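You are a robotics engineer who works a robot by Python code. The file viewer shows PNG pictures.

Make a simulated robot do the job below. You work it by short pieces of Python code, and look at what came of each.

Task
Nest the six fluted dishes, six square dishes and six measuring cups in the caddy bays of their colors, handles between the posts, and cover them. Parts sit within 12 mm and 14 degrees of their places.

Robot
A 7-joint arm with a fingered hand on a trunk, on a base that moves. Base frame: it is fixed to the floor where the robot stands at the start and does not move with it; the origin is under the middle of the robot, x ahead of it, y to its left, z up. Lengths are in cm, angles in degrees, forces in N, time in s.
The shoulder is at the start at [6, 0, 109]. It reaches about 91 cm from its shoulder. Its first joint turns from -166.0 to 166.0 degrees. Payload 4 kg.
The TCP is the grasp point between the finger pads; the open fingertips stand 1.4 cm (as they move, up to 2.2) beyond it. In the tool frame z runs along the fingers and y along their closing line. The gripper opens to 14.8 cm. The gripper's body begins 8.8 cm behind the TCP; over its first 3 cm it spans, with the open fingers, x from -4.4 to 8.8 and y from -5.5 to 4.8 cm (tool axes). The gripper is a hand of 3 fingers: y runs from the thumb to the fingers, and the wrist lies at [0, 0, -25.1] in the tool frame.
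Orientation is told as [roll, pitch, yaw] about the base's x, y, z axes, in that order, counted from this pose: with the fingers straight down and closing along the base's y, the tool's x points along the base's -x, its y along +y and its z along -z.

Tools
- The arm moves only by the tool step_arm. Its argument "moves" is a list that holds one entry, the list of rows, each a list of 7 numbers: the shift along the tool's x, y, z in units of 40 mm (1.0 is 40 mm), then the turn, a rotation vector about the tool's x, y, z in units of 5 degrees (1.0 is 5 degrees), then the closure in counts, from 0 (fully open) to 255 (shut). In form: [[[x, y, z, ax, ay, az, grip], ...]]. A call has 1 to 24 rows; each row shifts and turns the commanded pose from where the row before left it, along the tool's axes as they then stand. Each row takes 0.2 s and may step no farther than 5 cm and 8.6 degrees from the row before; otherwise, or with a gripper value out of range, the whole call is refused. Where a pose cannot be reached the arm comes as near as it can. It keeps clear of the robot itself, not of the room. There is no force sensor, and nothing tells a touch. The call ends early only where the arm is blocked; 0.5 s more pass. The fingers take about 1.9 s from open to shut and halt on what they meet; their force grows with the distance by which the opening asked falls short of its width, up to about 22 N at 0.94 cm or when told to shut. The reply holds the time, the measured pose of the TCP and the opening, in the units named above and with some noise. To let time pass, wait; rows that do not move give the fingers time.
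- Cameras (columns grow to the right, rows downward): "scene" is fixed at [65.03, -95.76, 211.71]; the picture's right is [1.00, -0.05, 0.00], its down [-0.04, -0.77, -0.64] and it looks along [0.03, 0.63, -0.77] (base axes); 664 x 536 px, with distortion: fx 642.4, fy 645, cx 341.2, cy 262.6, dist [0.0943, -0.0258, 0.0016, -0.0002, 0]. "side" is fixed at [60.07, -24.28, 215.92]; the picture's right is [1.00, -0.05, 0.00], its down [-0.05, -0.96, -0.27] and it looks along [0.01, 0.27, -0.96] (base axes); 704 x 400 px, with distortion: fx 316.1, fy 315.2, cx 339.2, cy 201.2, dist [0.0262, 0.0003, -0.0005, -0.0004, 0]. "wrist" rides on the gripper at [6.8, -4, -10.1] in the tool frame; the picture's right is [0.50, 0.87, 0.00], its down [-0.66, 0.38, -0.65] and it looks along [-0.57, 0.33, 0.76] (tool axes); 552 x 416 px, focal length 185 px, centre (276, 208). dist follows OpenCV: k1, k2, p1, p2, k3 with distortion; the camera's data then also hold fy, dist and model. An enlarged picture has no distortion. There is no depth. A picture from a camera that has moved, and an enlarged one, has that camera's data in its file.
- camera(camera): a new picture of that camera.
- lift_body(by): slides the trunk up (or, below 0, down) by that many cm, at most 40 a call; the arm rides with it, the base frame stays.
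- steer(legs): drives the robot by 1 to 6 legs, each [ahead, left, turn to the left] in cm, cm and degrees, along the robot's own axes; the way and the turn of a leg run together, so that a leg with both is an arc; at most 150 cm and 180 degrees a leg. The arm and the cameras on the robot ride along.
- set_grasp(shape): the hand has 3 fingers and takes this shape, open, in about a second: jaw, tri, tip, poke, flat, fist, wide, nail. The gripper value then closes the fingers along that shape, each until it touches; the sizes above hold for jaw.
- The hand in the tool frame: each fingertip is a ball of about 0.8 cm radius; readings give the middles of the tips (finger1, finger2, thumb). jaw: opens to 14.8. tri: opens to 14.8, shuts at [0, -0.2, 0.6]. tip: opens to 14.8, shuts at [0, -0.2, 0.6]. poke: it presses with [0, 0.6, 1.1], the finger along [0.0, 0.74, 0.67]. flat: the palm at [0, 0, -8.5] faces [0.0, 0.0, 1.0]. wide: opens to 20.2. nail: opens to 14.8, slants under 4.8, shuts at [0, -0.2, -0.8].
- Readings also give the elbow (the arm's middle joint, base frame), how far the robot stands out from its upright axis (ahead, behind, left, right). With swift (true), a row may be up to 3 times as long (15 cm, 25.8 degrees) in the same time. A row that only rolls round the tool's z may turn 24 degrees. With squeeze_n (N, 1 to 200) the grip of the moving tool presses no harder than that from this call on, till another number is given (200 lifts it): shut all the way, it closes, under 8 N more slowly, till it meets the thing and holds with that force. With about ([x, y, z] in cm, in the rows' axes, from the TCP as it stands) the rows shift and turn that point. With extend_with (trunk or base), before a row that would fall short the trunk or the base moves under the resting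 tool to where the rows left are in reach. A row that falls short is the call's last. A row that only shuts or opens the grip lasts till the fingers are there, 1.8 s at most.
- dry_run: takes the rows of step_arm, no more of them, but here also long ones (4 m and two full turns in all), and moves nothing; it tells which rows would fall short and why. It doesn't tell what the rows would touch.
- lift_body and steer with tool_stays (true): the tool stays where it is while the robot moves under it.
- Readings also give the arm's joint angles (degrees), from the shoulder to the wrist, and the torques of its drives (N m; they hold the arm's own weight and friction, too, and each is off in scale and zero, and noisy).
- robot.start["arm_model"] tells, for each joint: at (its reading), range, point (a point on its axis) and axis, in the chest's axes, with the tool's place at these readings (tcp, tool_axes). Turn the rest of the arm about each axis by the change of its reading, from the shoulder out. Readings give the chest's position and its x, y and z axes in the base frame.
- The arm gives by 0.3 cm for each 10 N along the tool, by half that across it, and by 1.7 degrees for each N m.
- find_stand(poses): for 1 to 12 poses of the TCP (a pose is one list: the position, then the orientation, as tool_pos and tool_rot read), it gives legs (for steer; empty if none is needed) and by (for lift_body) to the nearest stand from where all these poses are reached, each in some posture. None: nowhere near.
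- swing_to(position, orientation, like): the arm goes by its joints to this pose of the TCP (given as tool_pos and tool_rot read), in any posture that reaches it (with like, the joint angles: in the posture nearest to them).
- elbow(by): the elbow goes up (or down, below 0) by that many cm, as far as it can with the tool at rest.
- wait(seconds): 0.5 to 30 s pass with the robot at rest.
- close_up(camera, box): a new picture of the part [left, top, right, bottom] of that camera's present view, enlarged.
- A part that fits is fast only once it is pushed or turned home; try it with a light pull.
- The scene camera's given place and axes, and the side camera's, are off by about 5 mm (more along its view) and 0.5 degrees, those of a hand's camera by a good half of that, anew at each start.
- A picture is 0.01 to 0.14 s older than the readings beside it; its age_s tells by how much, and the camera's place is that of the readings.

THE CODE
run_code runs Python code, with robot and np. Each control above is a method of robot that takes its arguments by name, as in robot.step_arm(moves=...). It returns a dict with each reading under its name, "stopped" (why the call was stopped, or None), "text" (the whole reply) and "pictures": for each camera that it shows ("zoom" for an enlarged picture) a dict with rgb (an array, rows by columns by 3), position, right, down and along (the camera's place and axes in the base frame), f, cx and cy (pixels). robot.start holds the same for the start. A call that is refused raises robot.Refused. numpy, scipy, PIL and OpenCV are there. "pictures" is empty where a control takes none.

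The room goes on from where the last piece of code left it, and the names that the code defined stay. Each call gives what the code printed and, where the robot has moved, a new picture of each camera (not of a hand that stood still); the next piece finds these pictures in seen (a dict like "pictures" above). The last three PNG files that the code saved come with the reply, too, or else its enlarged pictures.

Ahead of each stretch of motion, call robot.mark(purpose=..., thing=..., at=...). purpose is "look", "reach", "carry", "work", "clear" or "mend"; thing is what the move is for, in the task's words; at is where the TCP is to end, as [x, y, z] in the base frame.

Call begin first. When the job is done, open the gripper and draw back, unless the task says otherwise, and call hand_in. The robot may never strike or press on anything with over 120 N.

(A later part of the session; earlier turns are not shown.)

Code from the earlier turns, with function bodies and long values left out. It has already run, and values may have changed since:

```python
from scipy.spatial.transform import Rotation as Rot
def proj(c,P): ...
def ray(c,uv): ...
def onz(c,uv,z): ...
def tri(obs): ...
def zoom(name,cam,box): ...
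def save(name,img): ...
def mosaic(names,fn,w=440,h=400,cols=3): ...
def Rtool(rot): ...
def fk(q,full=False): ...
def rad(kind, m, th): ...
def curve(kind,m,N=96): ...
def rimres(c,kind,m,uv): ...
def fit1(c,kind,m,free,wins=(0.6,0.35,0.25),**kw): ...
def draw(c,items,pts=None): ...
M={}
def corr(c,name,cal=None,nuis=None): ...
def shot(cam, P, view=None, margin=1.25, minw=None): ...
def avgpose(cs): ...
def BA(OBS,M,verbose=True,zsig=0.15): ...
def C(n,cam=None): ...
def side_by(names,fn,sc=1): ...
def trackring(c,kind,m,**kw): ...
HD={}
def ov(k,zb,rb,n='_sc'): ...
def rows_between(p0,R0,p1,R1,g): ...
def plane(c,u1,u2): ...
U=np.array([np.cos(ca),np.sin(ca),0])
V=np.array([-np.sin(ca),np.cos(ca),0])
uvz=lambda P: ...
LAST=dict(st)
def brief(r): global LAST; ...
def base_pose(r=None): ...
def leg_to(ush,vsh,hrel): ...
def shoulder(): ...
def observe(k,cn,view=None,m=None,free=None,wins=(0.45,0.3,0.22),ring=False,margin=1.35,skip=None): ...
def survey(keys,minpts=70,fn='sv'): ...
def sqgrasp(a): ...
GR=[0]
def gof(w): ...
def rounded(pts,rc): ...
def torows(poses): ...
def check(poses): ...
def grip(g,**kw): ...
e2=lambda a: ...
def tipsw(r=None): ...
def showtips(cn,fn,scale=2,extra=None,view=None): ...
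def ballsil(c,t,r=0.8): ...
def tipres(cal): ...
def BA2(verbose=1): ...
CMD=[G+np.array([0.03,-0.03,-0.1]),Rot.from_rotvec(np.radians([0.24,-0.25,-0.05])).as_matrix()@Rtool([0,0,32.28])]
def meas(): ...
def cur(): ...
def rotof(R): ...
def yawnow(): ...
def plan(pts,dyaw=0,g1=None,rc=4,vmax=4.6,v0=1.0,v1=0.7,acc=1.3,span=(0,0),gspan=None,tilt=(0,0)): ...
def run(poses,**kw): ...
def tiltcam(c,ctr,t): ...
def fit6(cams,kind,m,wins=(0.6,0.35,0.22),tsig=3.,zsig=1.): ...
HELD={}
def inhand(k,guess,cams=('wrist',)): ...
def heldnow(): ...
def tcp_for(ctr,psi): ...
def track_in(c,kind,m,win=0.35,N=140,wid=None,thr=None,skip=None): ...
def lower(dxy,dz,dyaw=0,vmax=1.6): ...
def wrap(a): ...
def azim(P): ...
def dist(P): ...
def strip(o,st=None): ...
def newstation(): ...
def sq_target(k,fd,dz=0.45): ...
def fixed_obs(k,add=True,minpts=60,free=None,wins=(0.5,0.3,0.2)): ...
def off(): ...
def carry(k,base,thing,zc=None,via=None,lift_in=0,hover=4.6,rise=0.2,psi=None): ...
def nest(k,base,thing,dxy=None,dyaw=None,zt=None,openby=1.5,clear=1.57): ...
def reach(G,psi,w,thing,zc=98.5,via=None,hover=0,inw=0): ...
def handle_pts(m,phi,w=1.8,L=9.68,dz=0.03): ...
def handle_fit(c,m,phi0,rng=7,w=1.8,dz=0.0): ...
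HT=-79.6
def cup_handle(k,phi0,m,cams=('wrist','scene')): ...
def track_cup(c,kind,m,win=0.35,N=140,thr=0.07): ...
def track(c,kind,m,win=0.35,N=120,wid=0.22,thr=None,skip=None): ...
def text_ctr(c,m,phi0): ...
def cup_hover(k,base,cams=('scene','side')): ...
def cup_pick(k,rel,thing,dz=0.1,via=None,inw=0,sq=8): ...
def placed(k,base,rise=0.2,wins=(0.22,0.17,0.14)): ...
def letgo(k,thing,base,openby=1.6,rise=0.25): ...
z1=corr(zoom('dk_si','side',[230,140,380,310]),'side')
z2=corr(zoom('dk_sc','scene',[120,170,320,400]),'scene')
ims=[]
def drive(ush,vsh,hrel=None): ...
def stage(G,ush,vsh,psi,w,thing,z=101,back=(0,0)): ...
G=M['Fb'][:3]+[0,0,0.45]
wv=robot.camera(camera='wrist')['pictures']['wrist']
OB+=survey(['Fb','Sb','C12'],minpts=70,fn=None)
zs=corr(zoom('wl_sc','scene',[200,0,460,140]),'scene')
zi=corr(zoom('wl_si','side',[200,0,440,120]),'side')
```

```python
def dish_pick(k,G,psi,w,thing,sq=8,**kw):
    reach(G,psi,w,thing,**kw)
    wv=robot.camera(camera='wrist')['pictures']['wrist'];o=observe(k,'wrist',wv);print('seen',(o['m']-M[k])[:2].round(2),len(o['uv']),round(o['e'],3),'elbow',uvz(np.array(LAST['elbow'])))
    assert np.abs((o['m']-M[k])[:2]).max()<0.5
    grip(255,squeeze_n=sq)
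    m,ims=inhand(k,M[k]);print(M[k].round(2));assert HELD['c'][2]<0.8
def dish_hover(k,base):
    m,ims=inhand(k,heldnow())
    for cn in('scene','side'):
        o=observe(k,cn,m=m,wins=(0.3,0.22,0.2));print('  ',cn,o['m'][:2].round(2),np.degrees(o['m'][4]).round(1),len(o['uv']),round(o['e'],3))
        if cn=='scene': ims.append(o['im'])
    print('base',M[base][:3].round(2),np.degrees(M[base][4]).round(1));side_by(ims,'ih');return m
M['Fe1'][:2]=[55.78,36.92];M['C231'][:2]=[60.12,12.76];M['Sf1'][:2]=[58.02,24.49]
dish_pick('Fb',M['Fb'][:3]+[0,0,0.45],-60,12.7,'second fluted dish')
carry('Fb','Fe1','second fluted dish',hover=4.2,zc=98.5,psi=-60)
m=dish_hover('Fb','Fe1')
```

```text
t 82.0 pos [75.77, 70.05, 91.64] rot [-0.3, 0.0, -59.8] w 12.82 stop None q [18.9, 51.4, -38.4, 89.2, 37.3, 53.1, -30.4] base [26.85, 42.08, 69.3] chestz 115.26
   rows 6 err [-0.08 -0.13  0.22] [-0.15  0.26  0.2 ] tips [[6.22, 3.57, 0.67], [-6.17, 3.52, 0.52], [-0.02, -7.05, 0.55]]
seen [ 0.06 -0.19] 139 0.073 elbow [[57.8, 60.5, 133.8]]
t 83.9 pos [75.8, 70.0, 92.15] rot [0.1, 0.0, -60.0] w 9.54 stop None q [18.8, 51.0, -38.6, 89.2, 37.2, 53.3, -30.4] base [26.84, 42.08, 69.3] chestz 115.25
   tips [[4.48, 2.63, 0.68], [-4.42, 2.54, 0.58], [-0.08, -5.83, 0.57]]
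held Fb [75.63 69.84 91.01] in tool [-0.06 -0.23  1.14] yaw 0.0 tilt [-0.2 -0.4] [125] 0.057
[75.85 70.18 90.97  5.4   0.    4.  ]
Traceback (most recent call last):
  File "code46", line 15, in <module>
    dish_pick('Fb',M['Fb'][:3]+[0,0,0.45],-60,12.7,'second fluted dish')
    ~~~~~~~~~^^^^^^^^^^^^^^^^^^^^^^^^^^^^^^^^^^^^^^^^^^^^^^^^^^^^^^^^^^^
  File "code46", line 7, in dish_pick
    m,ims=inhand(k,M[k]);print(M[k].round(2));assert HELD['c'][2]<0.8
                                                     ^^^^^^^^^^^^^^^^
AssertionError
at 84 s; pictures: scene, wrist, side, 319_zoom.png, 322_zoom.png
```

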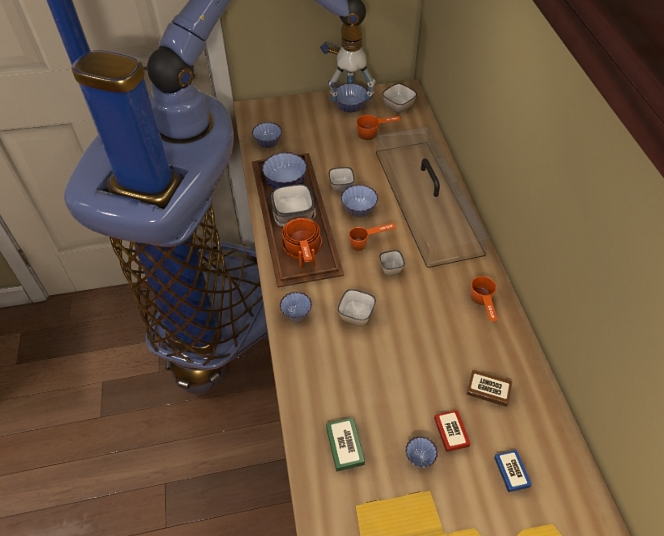

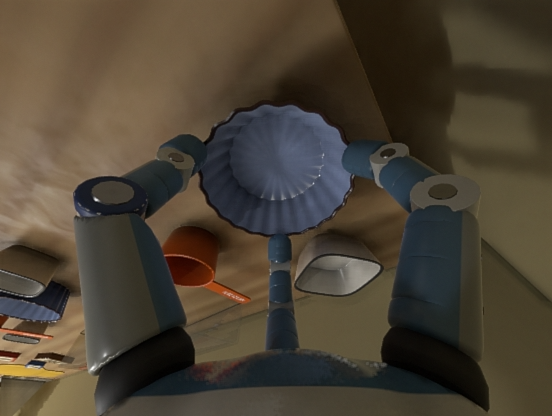

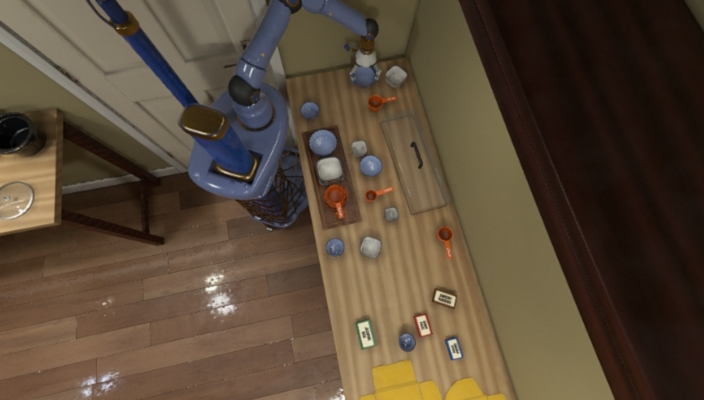

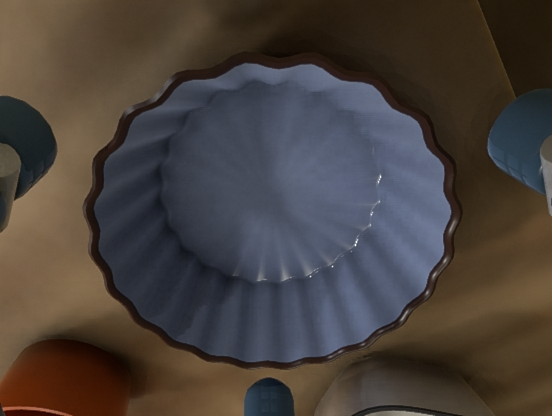

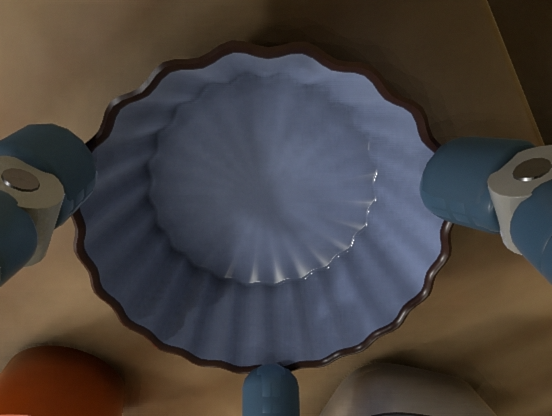

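```python
robot.mark(purpose='mend',thing='second fluted dish',at=[75.7,70.0,91.1])
grip(gof(12.6))
M['Fb'][:2]=[75.68,69.92]
p,R=cur();q=np.r_[M['Fb'][:2]-off()[:2],p[2]-(LAST['tool_pos'][2]-91.1)]
print(q)
run(plan([q],0,None,vmax=1,v1=0.4))
wv=robot.camera(camera='wrist')['pictures']['wrist'];o=observe('Fb','wrist',wv,free=[0,1,2]);print(o['m'].round(2))
assert LAST['tool_pos'][2]-o['m'][2]<0.4
grip(255,squeeze_n=8)
m,ims=inhand('Fb',M['Fb']);side_by(ims,'ih')
```

```text
t 85.1 pos [75.76, 70.0, 91.67] rot [-0.2, 0.0, -59.9] w 12.64 stop None q [18.9, 51.4, -38.4, 89.2, 37.3, 53.0, -30.5] base [26.85, 42.08, 69.3] chestz 115.17
   tips [[6.2, 3.59, 0.57], [-6.18, 3.61, 0.52], [0.01, -7.1, 0.62]]
[75.76979375 70.09718173 90.85132343]
t 85.9 pos [75.8, 69.99, 91.06] rot [-0.3, 0.0, -59.9] w 12.63 stop None q [19.1, 51.9, -38.0, 89.5, 37.6, 52.3, -30.8] base [26.85, 42.08, 69.3] chestz 115.17
   rows 1 err [ 0.03 -0.11  0.21] [-0.15  0.26  0.1 ] tips [[6.16, 3.53, 0.65], [-6.18, 3.61, 0.52], [0.01, -7.1, 0.62]]
[75.74 69.97 91.03  5.4   0.    4.  ]
t 87.5 pos [75.8, 70.0, 91.08] rot [-0.3, 0.0, -59.9] w 10.19 stop None q [19.1, 51.9, -38.0, 89.5, 37.6, 52.3, -30.8] base [26.85, 42.08, 69.3] chestz 115.17
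   tips [[4.91, 2.95, 0.6], [-4.91, 2.81, 0.54], [0.03, -6.32, 0.59]]
held Fb [75.64 69.92 91.01] in tool [ 0.01 -0.18  0.07] yaw 0.0 tilt [-0.  -0.6] [138] 0.06
at 88 s; pictures: scene, wrist, side, ih.png
```

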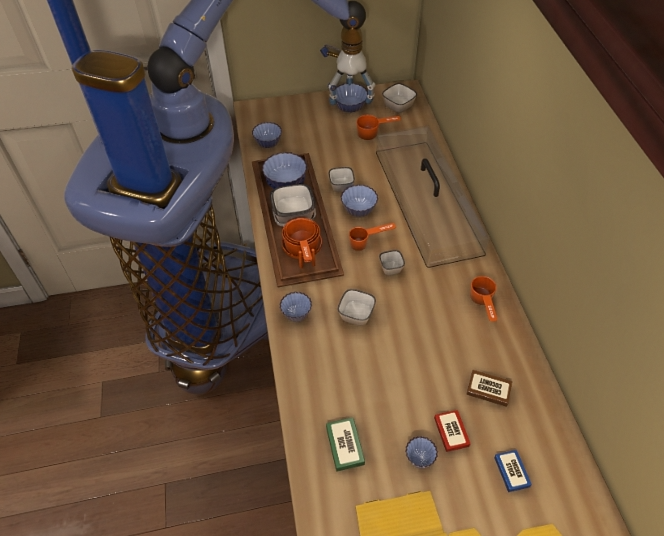

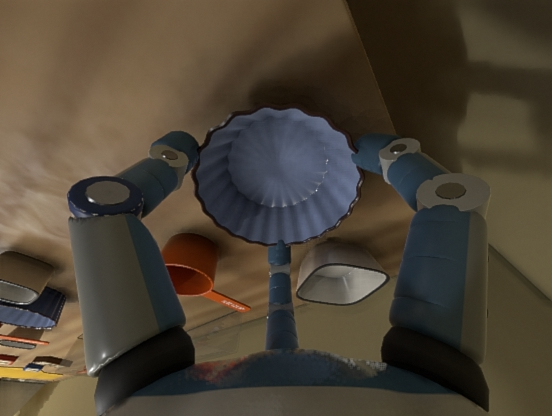

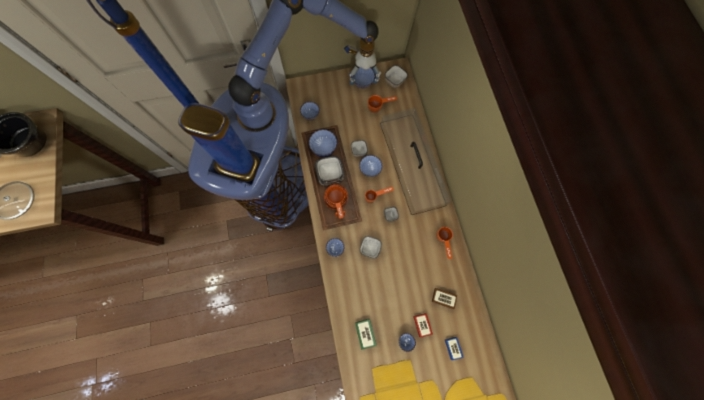

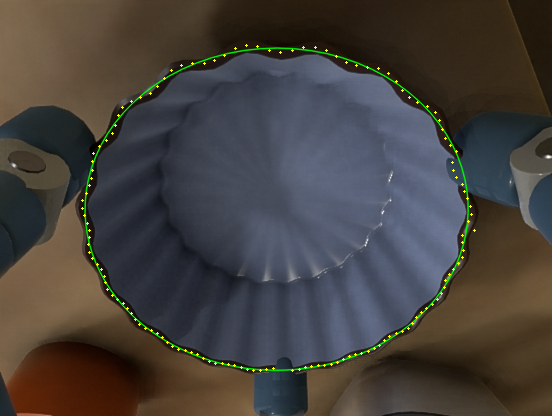

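```python
carry('Fb','Fe1','second fluted dish',hover=4.2,zc=98.5,psi=-60)
m=dish_hover('Fb','Fe1')
```

```text
t 90.7 pos [55.97, 36.91, 96.75] rot [-0.3, 0.0, -59.9] w 10.1 stop None q [41.0, 16.7, -54.7, 138.9, 24.6, 33.9, -75.9] base [26.84, 42.08, 69.3] chestz 115.19
   rows 13 err [ 0.03 -0.09  0.27] [-0.15  0.26  0.1 ] tips [[4.96, 2.79, 0.66], [-5.02, 2.78, 0.57], [0.03, -6.32, 0.59]]
held Fb [55.71 36.59 96.77] in tool [-0.14 -0.39 -0.02] yaw -0.0 tilt [ 0.2 -0.9] [135] 0.057
   scene [55.72 36.82] -0.0 102 0.085
   side [55.65 36.85] -0.0 39 0.07
base [55.78 36.92 92.01] -0.0
at 91 s; pictures: scene, wrist, side, ih.png
```

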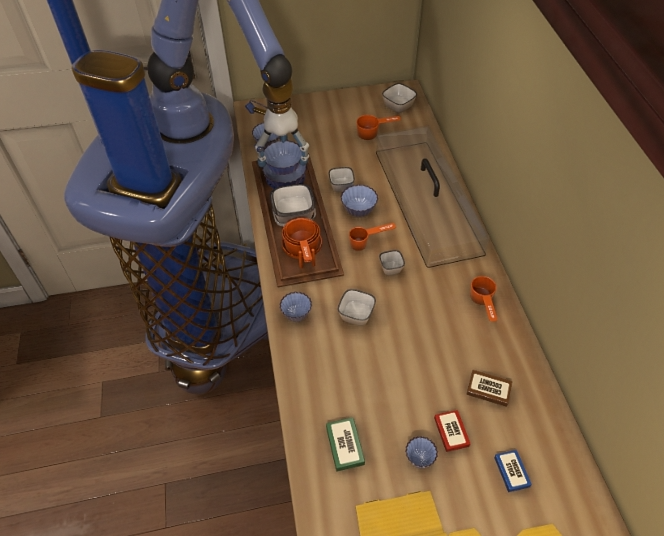

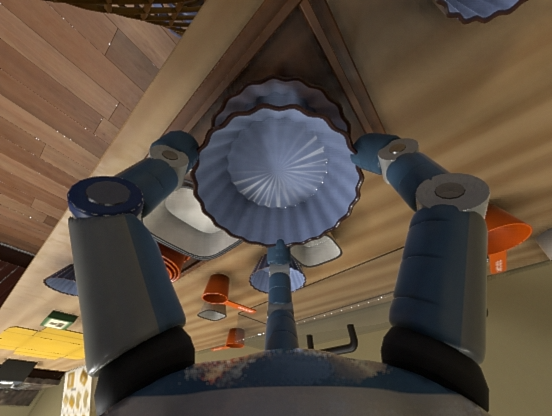

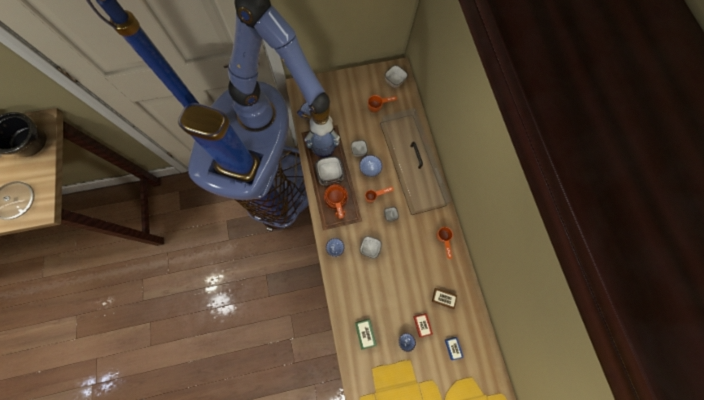

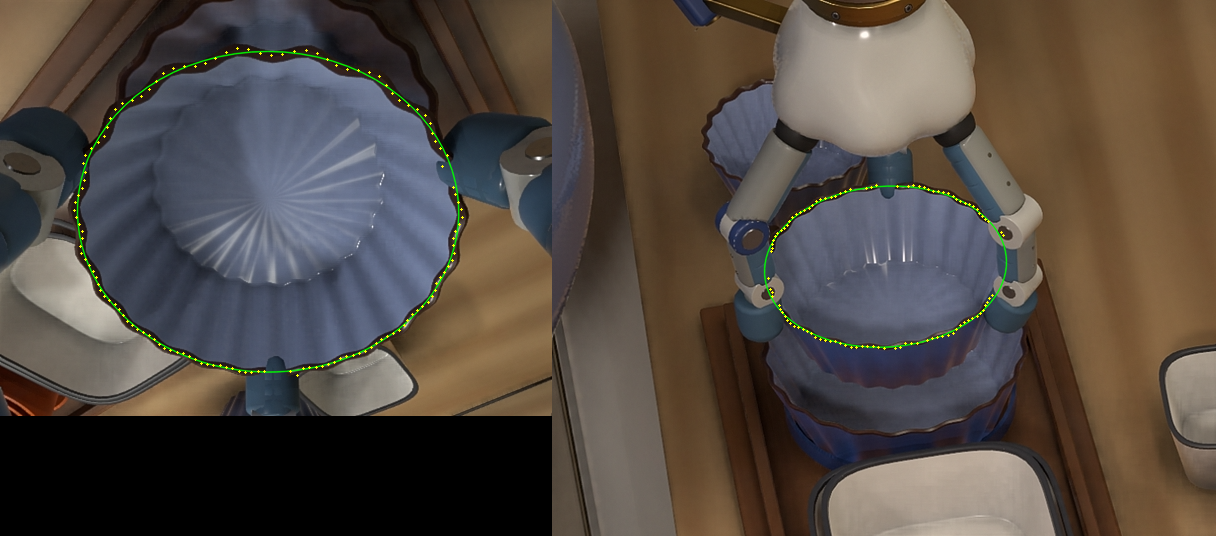

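```python
nest('Fb','Fe1','second fluted dish',dxy=[0.05,0.25],zt=93.62)
letgo('Fb','second fluted dish','Fe1',openby=1.9)
def dish_pick(k,G,psi,w,thing,sq=8,**kw):
    reach(G,psi,w,thing,**kw)
    wv=robot.camera(camera='wrist')['pictures']['wrist'];o=observe(k,'wrist',wv,free=[0,1,2,4] if k[0]=='S' else [0,1,2]);dz=LAST['tool_pos'][2]-M[k][2]
    print('seen',(o['m']-M[k])[:3].round(2),len(o['uv']),round(o['e'],3),'depth',round(dz,2),'elbow',uvz(np.array(LAST['elbow'])))
    assert np.abs((o['m']-M[k])[:2]).max()<0.5 and dz<0.45
    grip(255,squeeze_n=sq)
    m,ims=inhand(k,M[k]);print(M[k].round(2));assert HELD['c'][2]<0.6
fd=np.degrees(M['Sb'][4]);G,wd=sq_target('Sb',fd,0.12);print(dist(G),wd)
dish_pick('Sb',G,fd-30,wd+1.5,'third square dish',inw=0.8)
oo=fixed_obs('Fb1',wins=(0.25,0.2,0.17),add=False)
carry('Sb','Sf1','third square dish',hover=4.2,zc=99.5,lift_in=1.0)
m=dish_hover('Sb','Sf1')
```

```text
corr [0.05 0.25] 0 zt 93.62
t 91.9 pos [56.03, 37.0, 93.47] rot [-0.2, 0.0, -59.9] w 10.1 stop None q [47.4, 22.4, -47.8, 140.0, 34.9, 29.2, -84.9] base [26.85, 42.08, 69.3] chestz 115.14
   rows 4 err [ 0.04 -0.25  0.12] [-0.1   0.17  0.1 ] tips [[4.96, 2.79, 0.66], [-5.02, 2.78, 0.57], [0.03, -6.32, 0.59]]
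held Fb [55.8  36.86 93.42] in tool [-0.01 -0.27  0.05] yaw -0.0 tilt [ 0.3 -1. ] [137] 0.06
t 93.2 pos [56.03, 36.98, 93.49] rot [-0.2, 0.0, -59.9] w 11.89 stop None q [47.4, 22.4, -47.8, 140.0, 34.8, 29.2, -84.8] base [26.85, 42.08, 69.3] chestz 115.14
   tips [[5.8, 3.4, 0.58], [-5.94, 3.36, 0.59], [0.02, -6.72, 0.58]]
placed Fb [55.84 36.91 92.1 ] yaw -0.0 tilt [-0.1 -0.2] [140] 0.056 vs base [ 0.06 -0.01  0.1 ]
65.15863397477776 9.884046456069822
t 96.9 pos [90.56, 69.22, 91.27] rot [-0.2, 0.2, 13.0] w 11.37 stop None q [43.9, 74.4, -24.2, 32.7, 23.9, 75.8, -90.4] base [26.85, 42.08, 69.3] chestz 115.22
   rows 16 err [0.16 0.01 0.28] [-0.24  0.15  0.19] tips [[5.59, 3.27, 0.56], [-5.59, 3.23, 0.59], [0.05, -6.45, 0.62]]
seen [-0.08 -0.07  0.07] 134 0.016 depth 0.4 elbow [[67.5, 51.7, 121.2]]
t 98.4 pos [90.57, 69.21, 91.27] rot [-0.2, 0.2, 12.9] w 9.47 stop None q [43.9, 74.4, -24.2, 32.8, 23.9, 75.7, -90.4] base [26.85, 42.08, 69.3] chestz 115.22
   tips [[4.62, 2.63, 0.66], [-4.65, 2.75, 0.63], [-0.01, -5.65, 0.56]]
held Sb [90.86 69.35 90.93] in tool [-0.32  0.08  0.34] yaw 42.9 tilt [ 0.3 -0.1] [135] 0.013
[90.73 69.52 90.87  4.38  0.75  4.  ]
   Fb1 scene [55.82 37.02 92.1 ] -0.0 134 0.07 True
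   Fb1 side [55.8  37.02 92.1 ] -0.0 128 0.059 True
t 102.2 pos [57.62, 24.52, 97.16] rot [0.0, 0.1, -19.6] w 9.24 stop None q [72.3, 24.6, -42.0, 123.7, 25.4, 40.5, -132.2] base [26.85, 42.08, 69.3] chestz 115.12
   rows 17 err [-0.08 -0.01  0.24] [0.03 0.09 0.22] tips [[4.59, 2.58, 0.62], [-4.62, 2.64, 0.58], [-0.01, -5.65, 0.56]]
held Sb [58.01 24.49 96.86] in tool [-0.38  0.1   0.3 ] yaw 10.5 tilt [ 0.9 -1. ] [140] 0.018
   scene [57.98 24.61] 10.5 108 0.058
   side [57.97 24.56] 10.1 89 0.054
base [58.02 24.49 92.18] 10.2
at 102 s; pictures: scene, wrist, side, pl.png, ih.png
```

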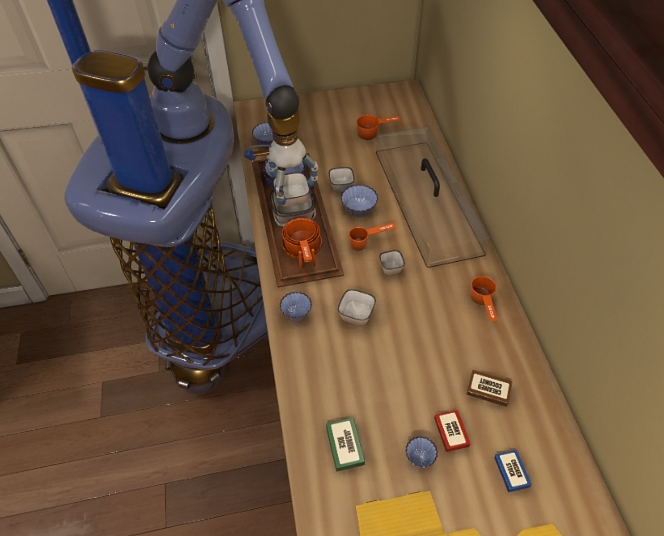

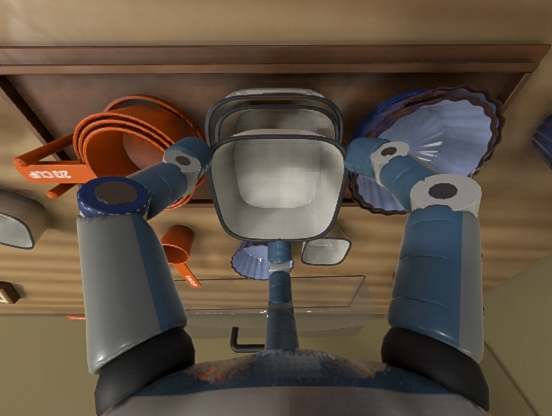

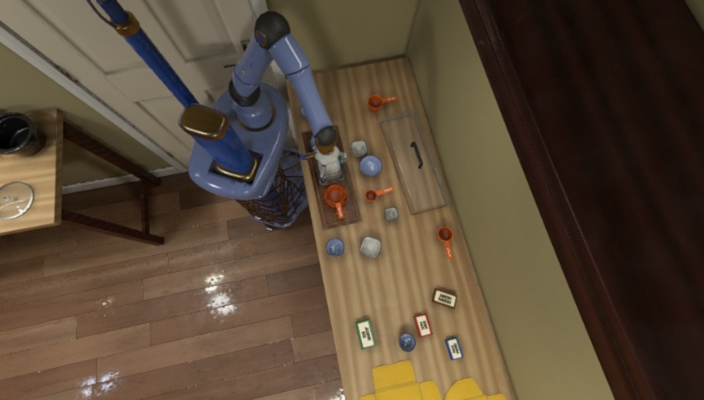

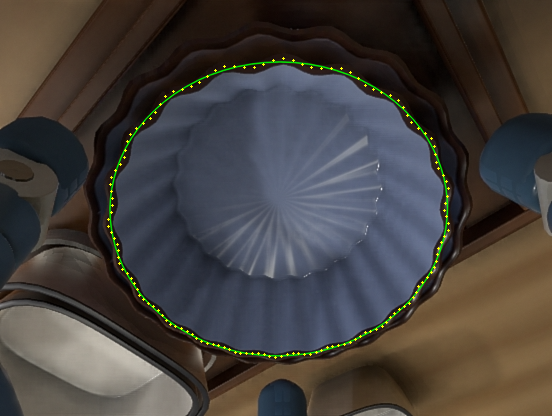

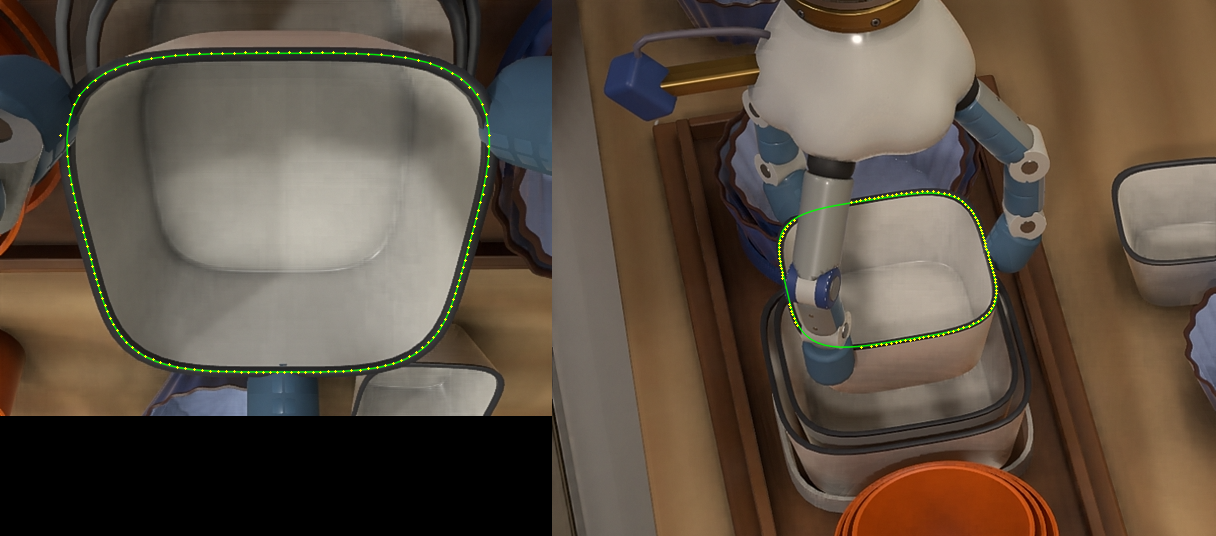

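```python
M['Fb1'][:2]=[55.82,36.98]
nest('Sb','Sf1','third square dish',dxy=[0.02,-0.06],dyaw=-0.2,zt=93.82)
letgo('Sb','third square dish','Sf1',openby=1.7,rise=0.2)
def cup_pick(k,rel,thing,dz=0.05,via=None,inw=0,sq=8):
    G=M[k][:3]+[0,0,dz];psi=HD[k]+rel
    reach(G,psi,2*M[k][3]+0.2+1.7,thing,via=via,inw=inw)
    wv=robot.camera(camera='wrist')['pictures']['wrist'];o=observe(k,'wrist',wv);dd=LAST['tool_pos'][2]-M[k][2];print('seen',(o['m']-M[k])[:2].round(2),len(o['uv']),round(o['e'],3),'depth',round(dd,2))
    assert np.abs((o['m']-M[k])[:2]).max()<0.5 and dd<0.45
    grip(255,squeeze_n=sq)
    m,ims=inhand(k,M[k]);print(M[k].round(2));assert HELD['c'][2]<0.6
    res=cup_handle(k,HD[k],m,cams=('wrist',));ph=np.mean(res['wrist'][1]);assert abs(ph-HD[k])<4
    HELD['h']=ph+0.3-LAST['tool_rot'][2]
HD['C12']=8.5
cup_pick('C12',30,'1/2 cup')
oo=fixed_obs('Sb1',wins=(0.25,0.2,0.17),add=False)
carry('C12','C231','1/2 cup',hover=4.6,rise=0.3,psi=HT-HELD['h'],zc=100.3)
m,res=cup_hover('C12','C231')
```

```text
corr [ 0.02 -0.06] -0.2 zt 93.82
t 103.3 pos [57.63, 24.23, 93.73] rot [-0.1, 0.1, -20.1] w 9.23 stop None q [76.5, 29.1, -37.7, 124.2, 30.2, 36.0, -136.0] base [26.85, 42.08, 69.3] chestz 115.12
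   rows 4 err [-0.09 -0.24  0.15] [-0.06  0.13 -0.08] tips [[4.59, 2.58, 0.62], [-4.62, 2.64, 0.58], [-0.01, -5.65, 0.56]]
held Sb [58.12 24.21 93.57] in tool [-0.46  0.15  0.16] yaw 10.3 tilt [ 0.9 -1. ] [140] 0.017
t 104.7 pos [57.8, 24.32, 93.82] rot [0.0, 0.1, -20.2] w 10.92 stop None q [76.4, 29.0, -37.6, 124.3, 30.2, 35.9, -135.9] base [26.85, 42.08, 69.3] chestz 115.12
   tips [[5.41, 3.09, 0.69], [-5.35, 3.1, 0.58], [-0.01, -6.21, 0.6]]
placed Sb [57.96 24.34 92.43] yaw 10.4 tilt [ 0.2 -0.3] [139] 0.013 vs base [-0.06 -0.15  0.25]
t 108.1 pos [79.92, 55.56, 91.67] rot [-0.1, 0.2, 38.5] w 8.43 stop None q [46.6, 46.0, -20.7, 90.3, 20.0, 47.3, -134.0] base [26.85, 42.08, 69.3] chestz 115.16
   rows 14 err [-0.06 -0.21  0.13] [-0.2   0.09  0.  ] tips [[4.31, 2.52, 0.52], [-4.32, 2.53, 0.6], [0.03, -5.02, 0.67]]
seen [-0.03 -0.12] 140 0.041 depth 0.18
t 109.7 pos [79.92, 55.56, 91.66] rot [-0.1, 0.2, 38.5] w 6.13 stop None q [46.5, 46.0, -20.7, 90.4, 20.0, 47.3, -134.0] base [26.85, 42.08, 69.3] chestz 115.16
   tips [[3.37, 1.99, 0.61], [-3.31, 1.89, 0.59], [0.1, -3.81, 0.62]]
held C12 [79.92 55.53 91.56] in tool [ 0.02 -0.02  0.1 ] yaw -0.0 tilt [ 0.8 -0.1] [132] 0.021
[79.98 55.77 91.49  3.25  0.    4.  ]
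  handle wrist [79.92 55.53] 8.2 [7.8 7.7] 1.2
   Sb1 scene [57.85 24.4  92.43] 10.3 140 0.027 True
   Sb1 side [57.85 24.39 92.43] 10.2 138 0.03 True
t 113.6 pos [60.1, 12.64, 98.23] rot [0.0, 0.1, -49.0] w 6.13 stop None q [84.8, 39.6, -45.6, 100.4, 33.7, 54.9, -115.4] base [26.85, 42.08, 69.3] chestz 115.2
   rows 17 err [-0.05 -0.12  0.13] [0.08 0.07 0.15] tips [[3.37, 1.99, 0.61], [-3.31, 1.89, 0.59], [0.1, -3.81, 0.62]]
held C12 [60.18 12.7  98.1 ] in tool [-0.    0.1   0.13] yaw -0.0 tilt [ 0.3 -0.4] [136] 0.022
   scene [60.19 12.67] 131 text r -0.02 handle -80.2 off the gap middle -0.08
   side [60.18 12.63] 62 text r 0.04 handle -80.0 off the gap middle -0.09
base [60.12 12.76 93.11] expected handle -79.4
at 114 s; pictures: scene, wrist, side, pl.png, ih.png
```

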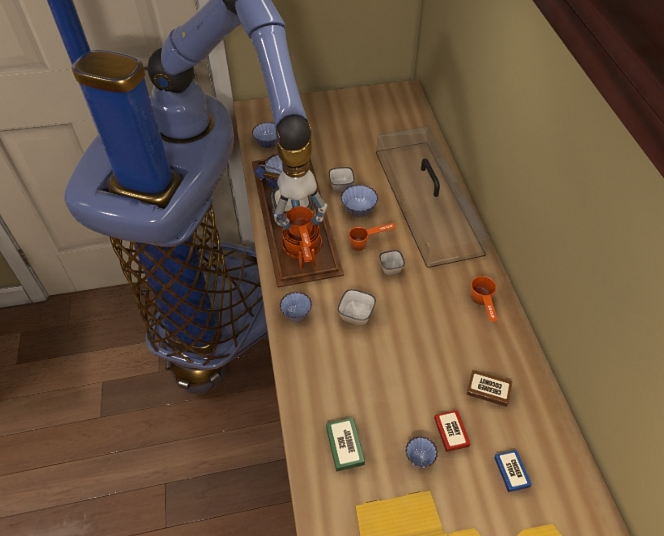

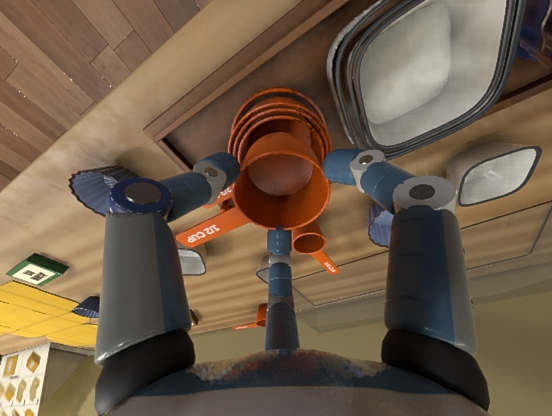

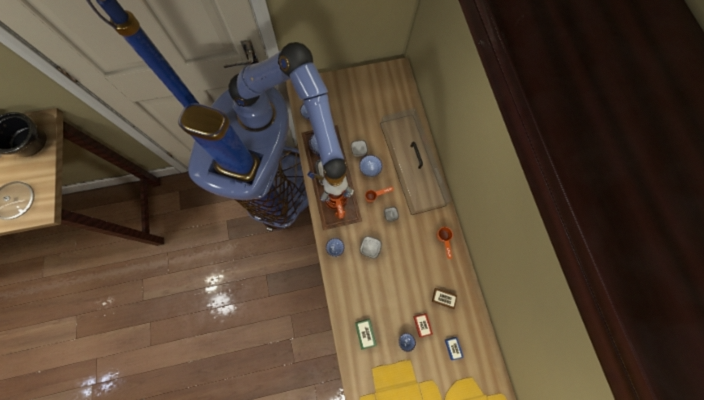

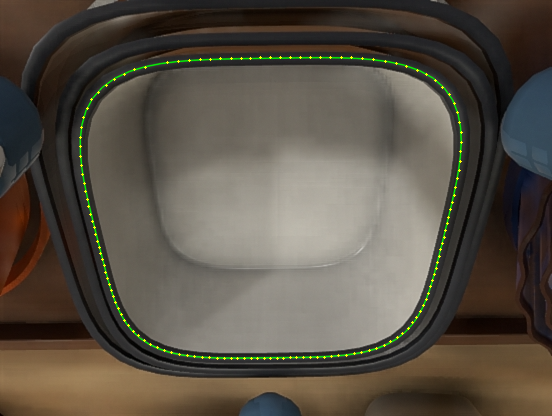

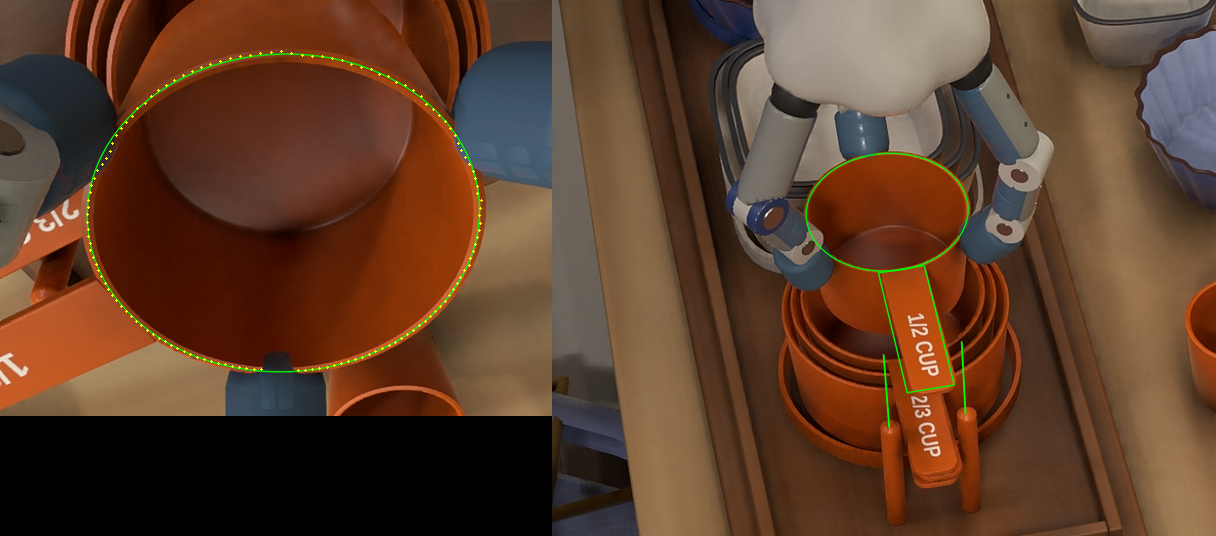

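```python
M['Sb1'][:2]=[57.88,24.38]
nest('C12','C231','1/2 cup',dxy=[-0.03,0.08],dyaw=0.7,zt=94.74)
letgo('C12','1/2 cup','C231',openby=1.5,rise=0.3)
dish_pick('Fc',M['Fc'][:3]+[0,0,0.05],-80,11.5,'third fluted dish')
oo=fixed_obs('C121',wins=(0.2,0.16,0.14),add=False)
carry('Fc','Fb1','third fluted dish',hover=4.2,rise=0.12,zc=98.5,psi=-65)
m=dish_hover('Fc','Fb1')
```

```text
corr [-0.03  0.08] 0.7 zt 94.74
t 114.9 pos [60.05, 12.65, 94.81] rot [-0.2, 0.2, -48.6] w 6.12 stop None q [86.6, 42.4, -42.6, 101.8, 36.1, 50.5, -117.6] base [26.85, 42.08, 69.3] chestz 115.2
   rows 4 err [-0.07 -0.19  0.2 ] [ 0.02  0.28 -0.15] tips [[3.41, 2.05, 0.48], [-3.41, 1.9, 0.54], [0.1, -3.81, 0.62]]
held C12 [60.04 12.6  94.75] in tool [-0.03 -0.04  0.06] yaw -0.0 tilt [ 0.3 -0.4] [136] 0.022
t 116.0 pos [60.07, 12.67, 94.84] rot [-0.1, 0.2, -48.6] w 7.53 stop None q [86.6, 42.4, -42.7, 101.9, 36.1, 50.5, -117.6] base [26.85, 42.08, 69.3] chestz 115.2
   tips [[3.89, 2.34, 0.6], [-3.95, 2.19, 0.63], [0.04, -4.57, 0.62]]
placed C12 [60.25 12.78 93.39] yaw -0.0 tilt [ 0.1 -0.5] [140] 0.016 vs base [0.13 0.02 0.28]
t 118.4 pos [75.67, 25.15, 91.01] rot [-0.5, 0.0, -80.2] w 11.39 stop None q [65.9, 55.0, -45.3, 89.5, 44.7, 55.3, -65.8] base [26.85, 42.08, 69.3] chestz 115.2
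   rows 10 err [ 0.02 -0.29  0.08] [-0.09  0.49 -0.2 ] tips [[5.78, 3.18, 0.58], [-5.6, 3.26, 0.62], [-0.04, -6.5, 0.59]]
seen [ 0.08 -0.05  0.03] 140 0.056 depth 0.13 elbow [[64.3, 38.4, 132.7]]
t 120.2 pos [75.66, 25.13, 91.03] rot [-0.3, 0.0, -80.2] w 9.19 stop None q [65.9, 54.9, -45.3, 89.5, 44.7, 55.2, -65.8] base [26.85, 42.08, 69.3] chestz 115.2
   tips [[4.49, 2.62, 0.64], [-4.57, 2.66, 0.63], [0.0, -5.7, 0.65]]
held Fc [75.6  25.05 90.94] in tool [-0.07 -0.07  0.09] yaw 0.0 tilt [-0.2 -1. ] [140] 0.058
[75.65 25.44 90.88  4.8   0.    4.  ]
   C121 scene [60.42 12.86 93.39] -0.0 140 0.01 True
   C121 side [60.4  12.88 93.39] -0.0 140 0.013 True
t 122.4 pos [55.73, 36.89, 96.6] rot [-0.2, -0.2, -65.1] w 9.13 stop None q [36.5, 18.7, -60.0, 139.5, 29.0, 34.3, -75.0] base [26.85, 42.08, 69.3] chestz 115.15
   rows 9 err [-0.13 -0.19  0.08] [-0.27  0.1  -0.1 ] tips [[4.55, 2.5, 0.58], [-4.48, 2.63, 0.62], [0.0, -5.7, 0.65]]
held Fc [55.76 36.72 96.5 ] in tool [-0.17 -0.05  0.1 ] yaw 0.0 tilt [-0.2 -1.5] [137] 0.057
   scene [55.68 36.79] 0.0 106 0.073
   side [55.68 36.9 ] 0.0 39 0.069
base [55.82 36.98 92.1 ] -0.0
at 122 s; pictures: scene, wrist, side, pl.png, ih.png
```

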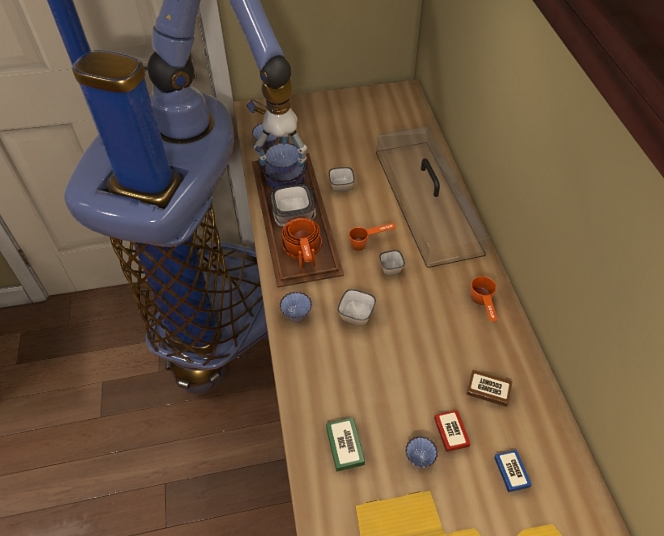

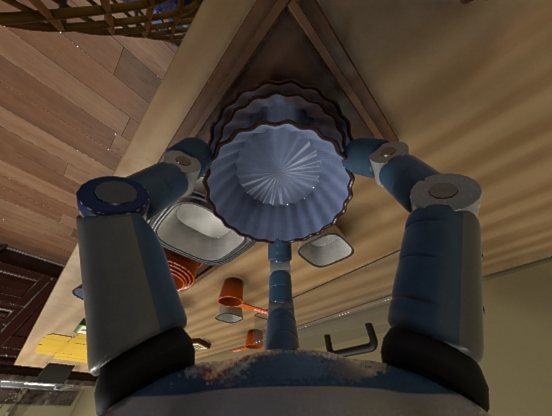

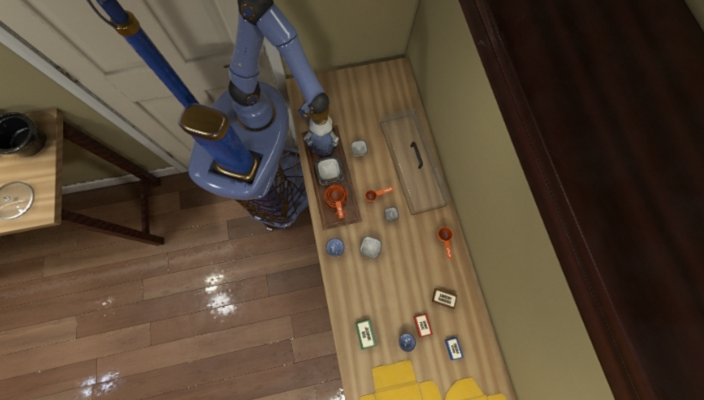

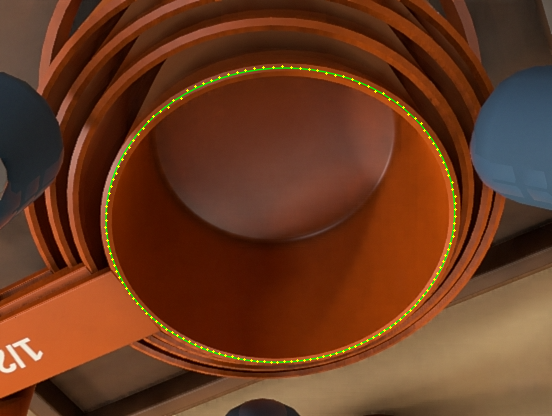

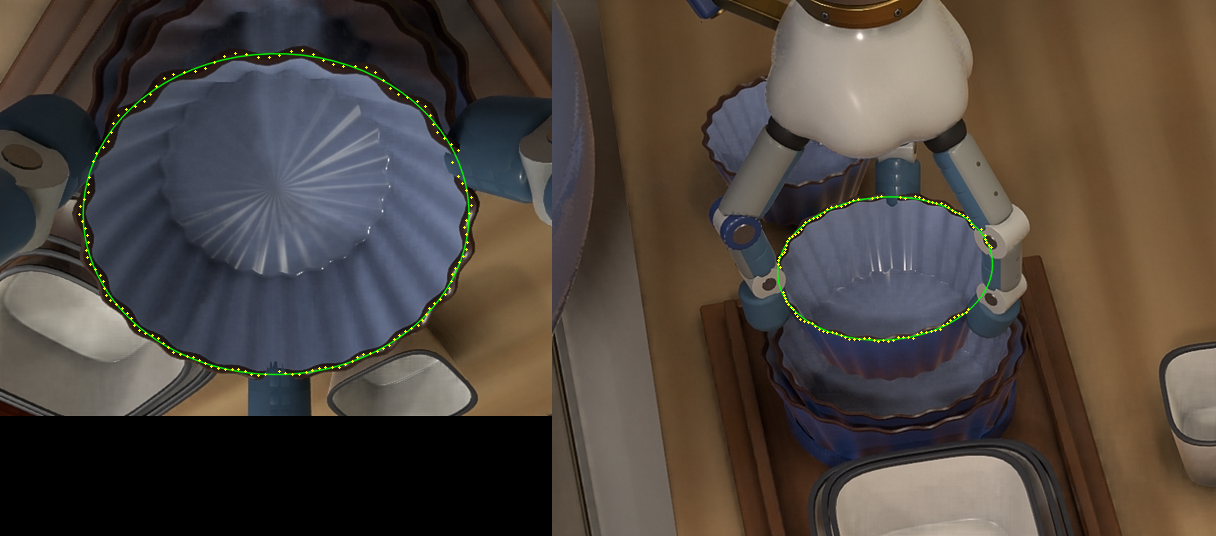

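```python
nest('Fc','Fb1','third fluted dish',dxy=[0.08,0.25],zt=93.74)
letgo('Fc','third fluted dish','Fb1',openby=1.8,rise=0.12)
fd=np.degrees(M['Se'][4]);G,wd=sq_target('Se',fd,0.1)
stage(G,34,1,fd-30,wd+1.5,'fourth square dish',z=100)
print([ (k,round(dist(M[k]),1)) for k in ('Se','Sc','Sd','Fa','Fd','Fe1','Sf1','C231')])
for k in ('Fc1','C121','Sb1','Fa','Fd','Se','Sc','Sd'): print(k,M[k][:2].round(2));oo=fixed_obs(k,wins=(0.25,0.2,0.16),add=False)
zoom('cad2','scene',[240,145,350,285])
```

```text
corr [0.08 0.25] 0 zt 93.74
t 123.5 pos [55.89, 37.26, 93.85] rot [-0.3, -0.1, -65.1] w 9.11 stop None q [43.5, 23.0, -51.9, 140.4, 36.8, 30.3, -81.3] base [26.85, 42.08, 69.3] chestz 115.15
   rows 4 err [-0.05 -0.07  0.19] [-0.22  0.23 -0.1 ] tips [[4.55, 2.5, 0.58], [-4.59, 2.51, 0.66], [0.0, -5.7, 0.65]]
held Fc [55.83 37.09 93.67] in tool [-0.13 -0.13  0.18] yaw -0.0 tilt [-0.1 -1.2] [137] 0.061
t 124.9 pos [55.87, 37.26, 93.85] rot [-0.2, -0.1, -65.0] w 10.88 stop None q [43.6, 22.9, -51.8, 140.4, 36.9, 30.2, -81.4] base [26.85, 42.08, 69.3] chestz 115.15
   tips [[5.37, 3.15, 0.62], [-5.38, 3.12, 0.64], [0.04, -6.17, 0.6]]
placed Fc [56.13 37.32 92.3 ] yaw -0.0 tilt [-0.2 -0.3] [140] 0.054 vs base [0.31 0.34 0.2 ]
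t 127.3 pos [67.85, 32.92, 100.13] rot [-0.1, -0.1, -52.9] w 10.11 stop None q [49.0, 31.3, -52.1, 112.3, 31.3, 51.8, -84.8] base [26.85, 42.08, 69.3] chestz 115.18
   rows 6 err [-0.1  -0.08  0.13] [-0.14  0.02  0.09] tips [[5.11, 2.94, 0.67], [-5.14, 2.88, 0.63], [0.06, -5.86, 0.56]]
t 130.7 pos [72.21, -9.24, 100.07] rot [-0.1, -0.1, -52.9] w 10.11 stop None q [49.1, 31.3, -52.1, 112.3, 31.4, 51.7, -84.9] base [31.15, 0.06, 69.5] chestz 115.24
leg [-37.6 -18.9   0. ] shoulder [[34.0, 0.9, 115.2]] heading 61.2 cmd-meas [ 0.35  0.23 -0.07] -0.16
[('Se', np.float64(42.1)), ('Sc', np.float64(47.3)), ('Sd', np.float64(48.9)), ('Fa', np.float64(50.7)), ('Fd', np.float64(29.0)), ('Fe1', np.float64(38.3)), ('Sf1', np.float64(30.8)), ('C231', np.float64(27.5))]
Fc1 [56.13 37.32]
   Fc1 scene [56.09 37.43 92.3 ] -0.0 134 0.068 True
   Fc1 side [56.1  37.38 92.3 ] -0.0 69 0.054 True
C121 [60.25 12.78]
   C121 scene [60.42 12.86 93.39] -0.0 119 0.011 True
   C121 side [60.43 12.88 93.39] -0.0 58 0.011 False
Sb1 [57.88 24.38]
   Sb1 scene [57.85 24.4  92.43] 10.3 140 0.027 True
   Sb1 side [57.88 24.38 92.43] 10.4 0 9 False
Fa [50.49 53.57]
   Fa scene [50.49 53.56 90.73] 0.0 138 0.062 True
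   Fa side [50.49 53.56 90.73] 0.0 128 0.056 True
Fd [58.86 -8.36]
   Fd scene [58.86 -8.37 90.7 ] 0.0 133 0.053 True
   Fd side [58.86 -8.34 90.7 ] 0.0 139 0.054 True
Se [72.95 -9.01]
   Se scene [72.96 -9.03 90.86] -23.0 140 0.023 True
   Se side [72.91 -9.02 90.86] -22.5 53 0.031 False
Sc [71.32 34.18]
   Sc scene [71.2  33.68 90.72] 49.8 18 0.072 False
   Sc side [71.33 34.17 90.72] 6.2 120 0.029 True
Sd [82.35  4.12]
   Sd scene [82.34  4.1  90.64] 11.1 125 0.023 True
   Sd side [82.35  4.11 90.64] 11.3 107 0.027 True
at 131 s; pictures: scene, wrist, side, pl.png
```

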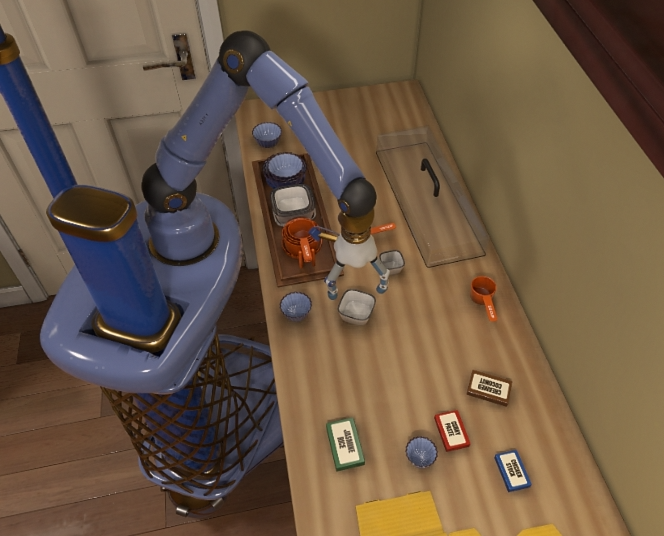

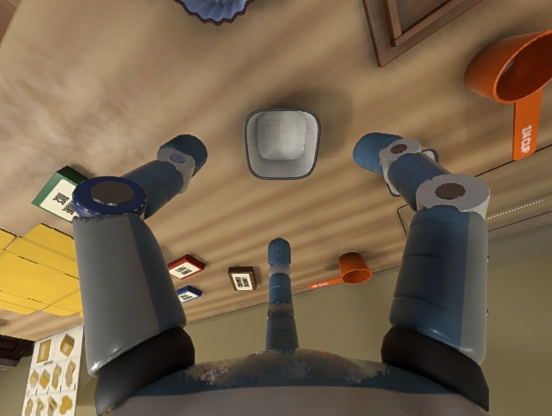

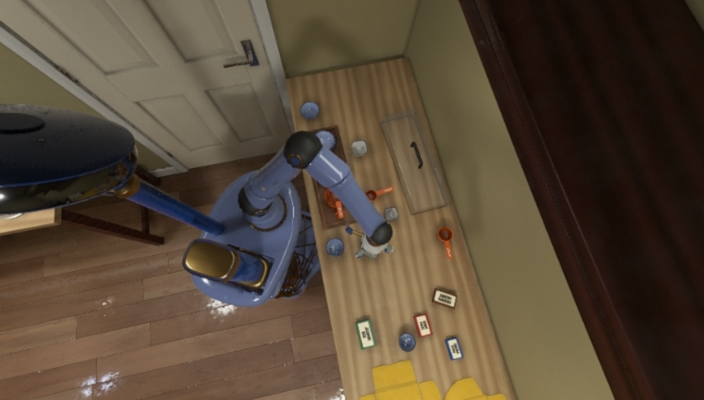

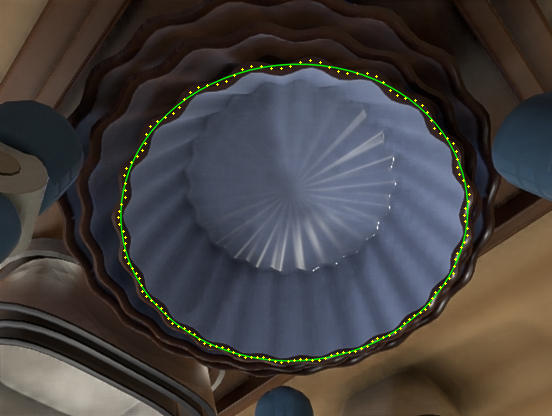

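```python
def resync(f=0.75):
    p,R=meas();CMD[0]=CMD[0]+f*(p-CMD[0]);CMD[1]=Rot.from_rotvec(f*Rot.from_matrix(R@CMD[1].T).as_rotvec()).as_matrix()@CMD[1]
resync()
M['Fc1'][:2]=[56.1,37.37];M['C121'][:2]=[60.42,12.87]
fd=np.degrees(M['Se'][4]);G,wd=sq_target('Se',fd,0.15)
dish_pick('Se',G,fd-30,wd+1.5,'fourth square dish',zc=98.6)
carry('Se','Sb1','fourth square dish',hover=4.1,zc=100.3,via=[(66,14)])
m=dish_hover('Se','Sb1')
```

```text
t 132.3 pos [72.31, -8.86, 91.1] rot [-0.1, -0.1, -52.9] w 10.11 stop None q [56.9, 40.4, -41.3, 114.9, 41.2, 40.3, -91.9] base [31.15, 0.09, 69.5] chestz 115.23
   rows 5 err [-0.27 -0.    0.09] [-0.14  0.02  0.09] tips [[5.11, 2.94, 0.67], [-5.14, 2.88, 0.63], [0.06, -5.86, 0.56]]
seen [-0.03  0.03  0.12] 140 0.017 depth 0.24 elbow [[57.9, 0.1, 139.0]]
t 134.0 pos [72.31, -8.87, 91.1] rot [-0.1, -0.1, -52.9] w 8.05 stop None q [56.9, 40.4, -41.3, 114.9, 41.3, 40.3, -91.9] base [31.15, 0.09, 69.5] chestz 115.23
   tips [[4.06, 2.43, 0.69], [-4.1, 2.35, 0.67], [0.07, -5.05, 0.57]]
held Se [72.58 -8.93 91.03] in tool [-0.22  0.18  0.07] yaw -22.5 tilt [-0.  -0.5] [140] 0.014
[72.95 -9.01 90.86  3.81 -0.4   4.  ]
t 137.7 pos [57.62, 24.35, 96.82] rot [0.2, 0.1, -19.9] w 8.02 stop None q [-5.9, 14.7, -41.5, 136.7, 18.2, 33.5, -50.6] base [31.15, 0.09, 69.5] chestz 115.15
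   rows 13 err [0.01 0.07 0.02] [0.22 0.03 0.09] tips [[4.14, 2.26, 0.58], [-4.1, 2.35, 0.67], [-0.01, -4.95, 0.58]]
held Se [57.89 24.3  96.82] in tool [-0.27  0.04 -0.  ] yaw 10.9 tilt [ 0.8 -0.2] [137] 0.02
   scene [57.89 24.32] 11.9 95 0.055
   side [57.87 24.35] 11.1 71 0.043
base [57.88 24.38 92.43] 10.4
at 138 s; pictures: scene, wrist, side, ih.png
```

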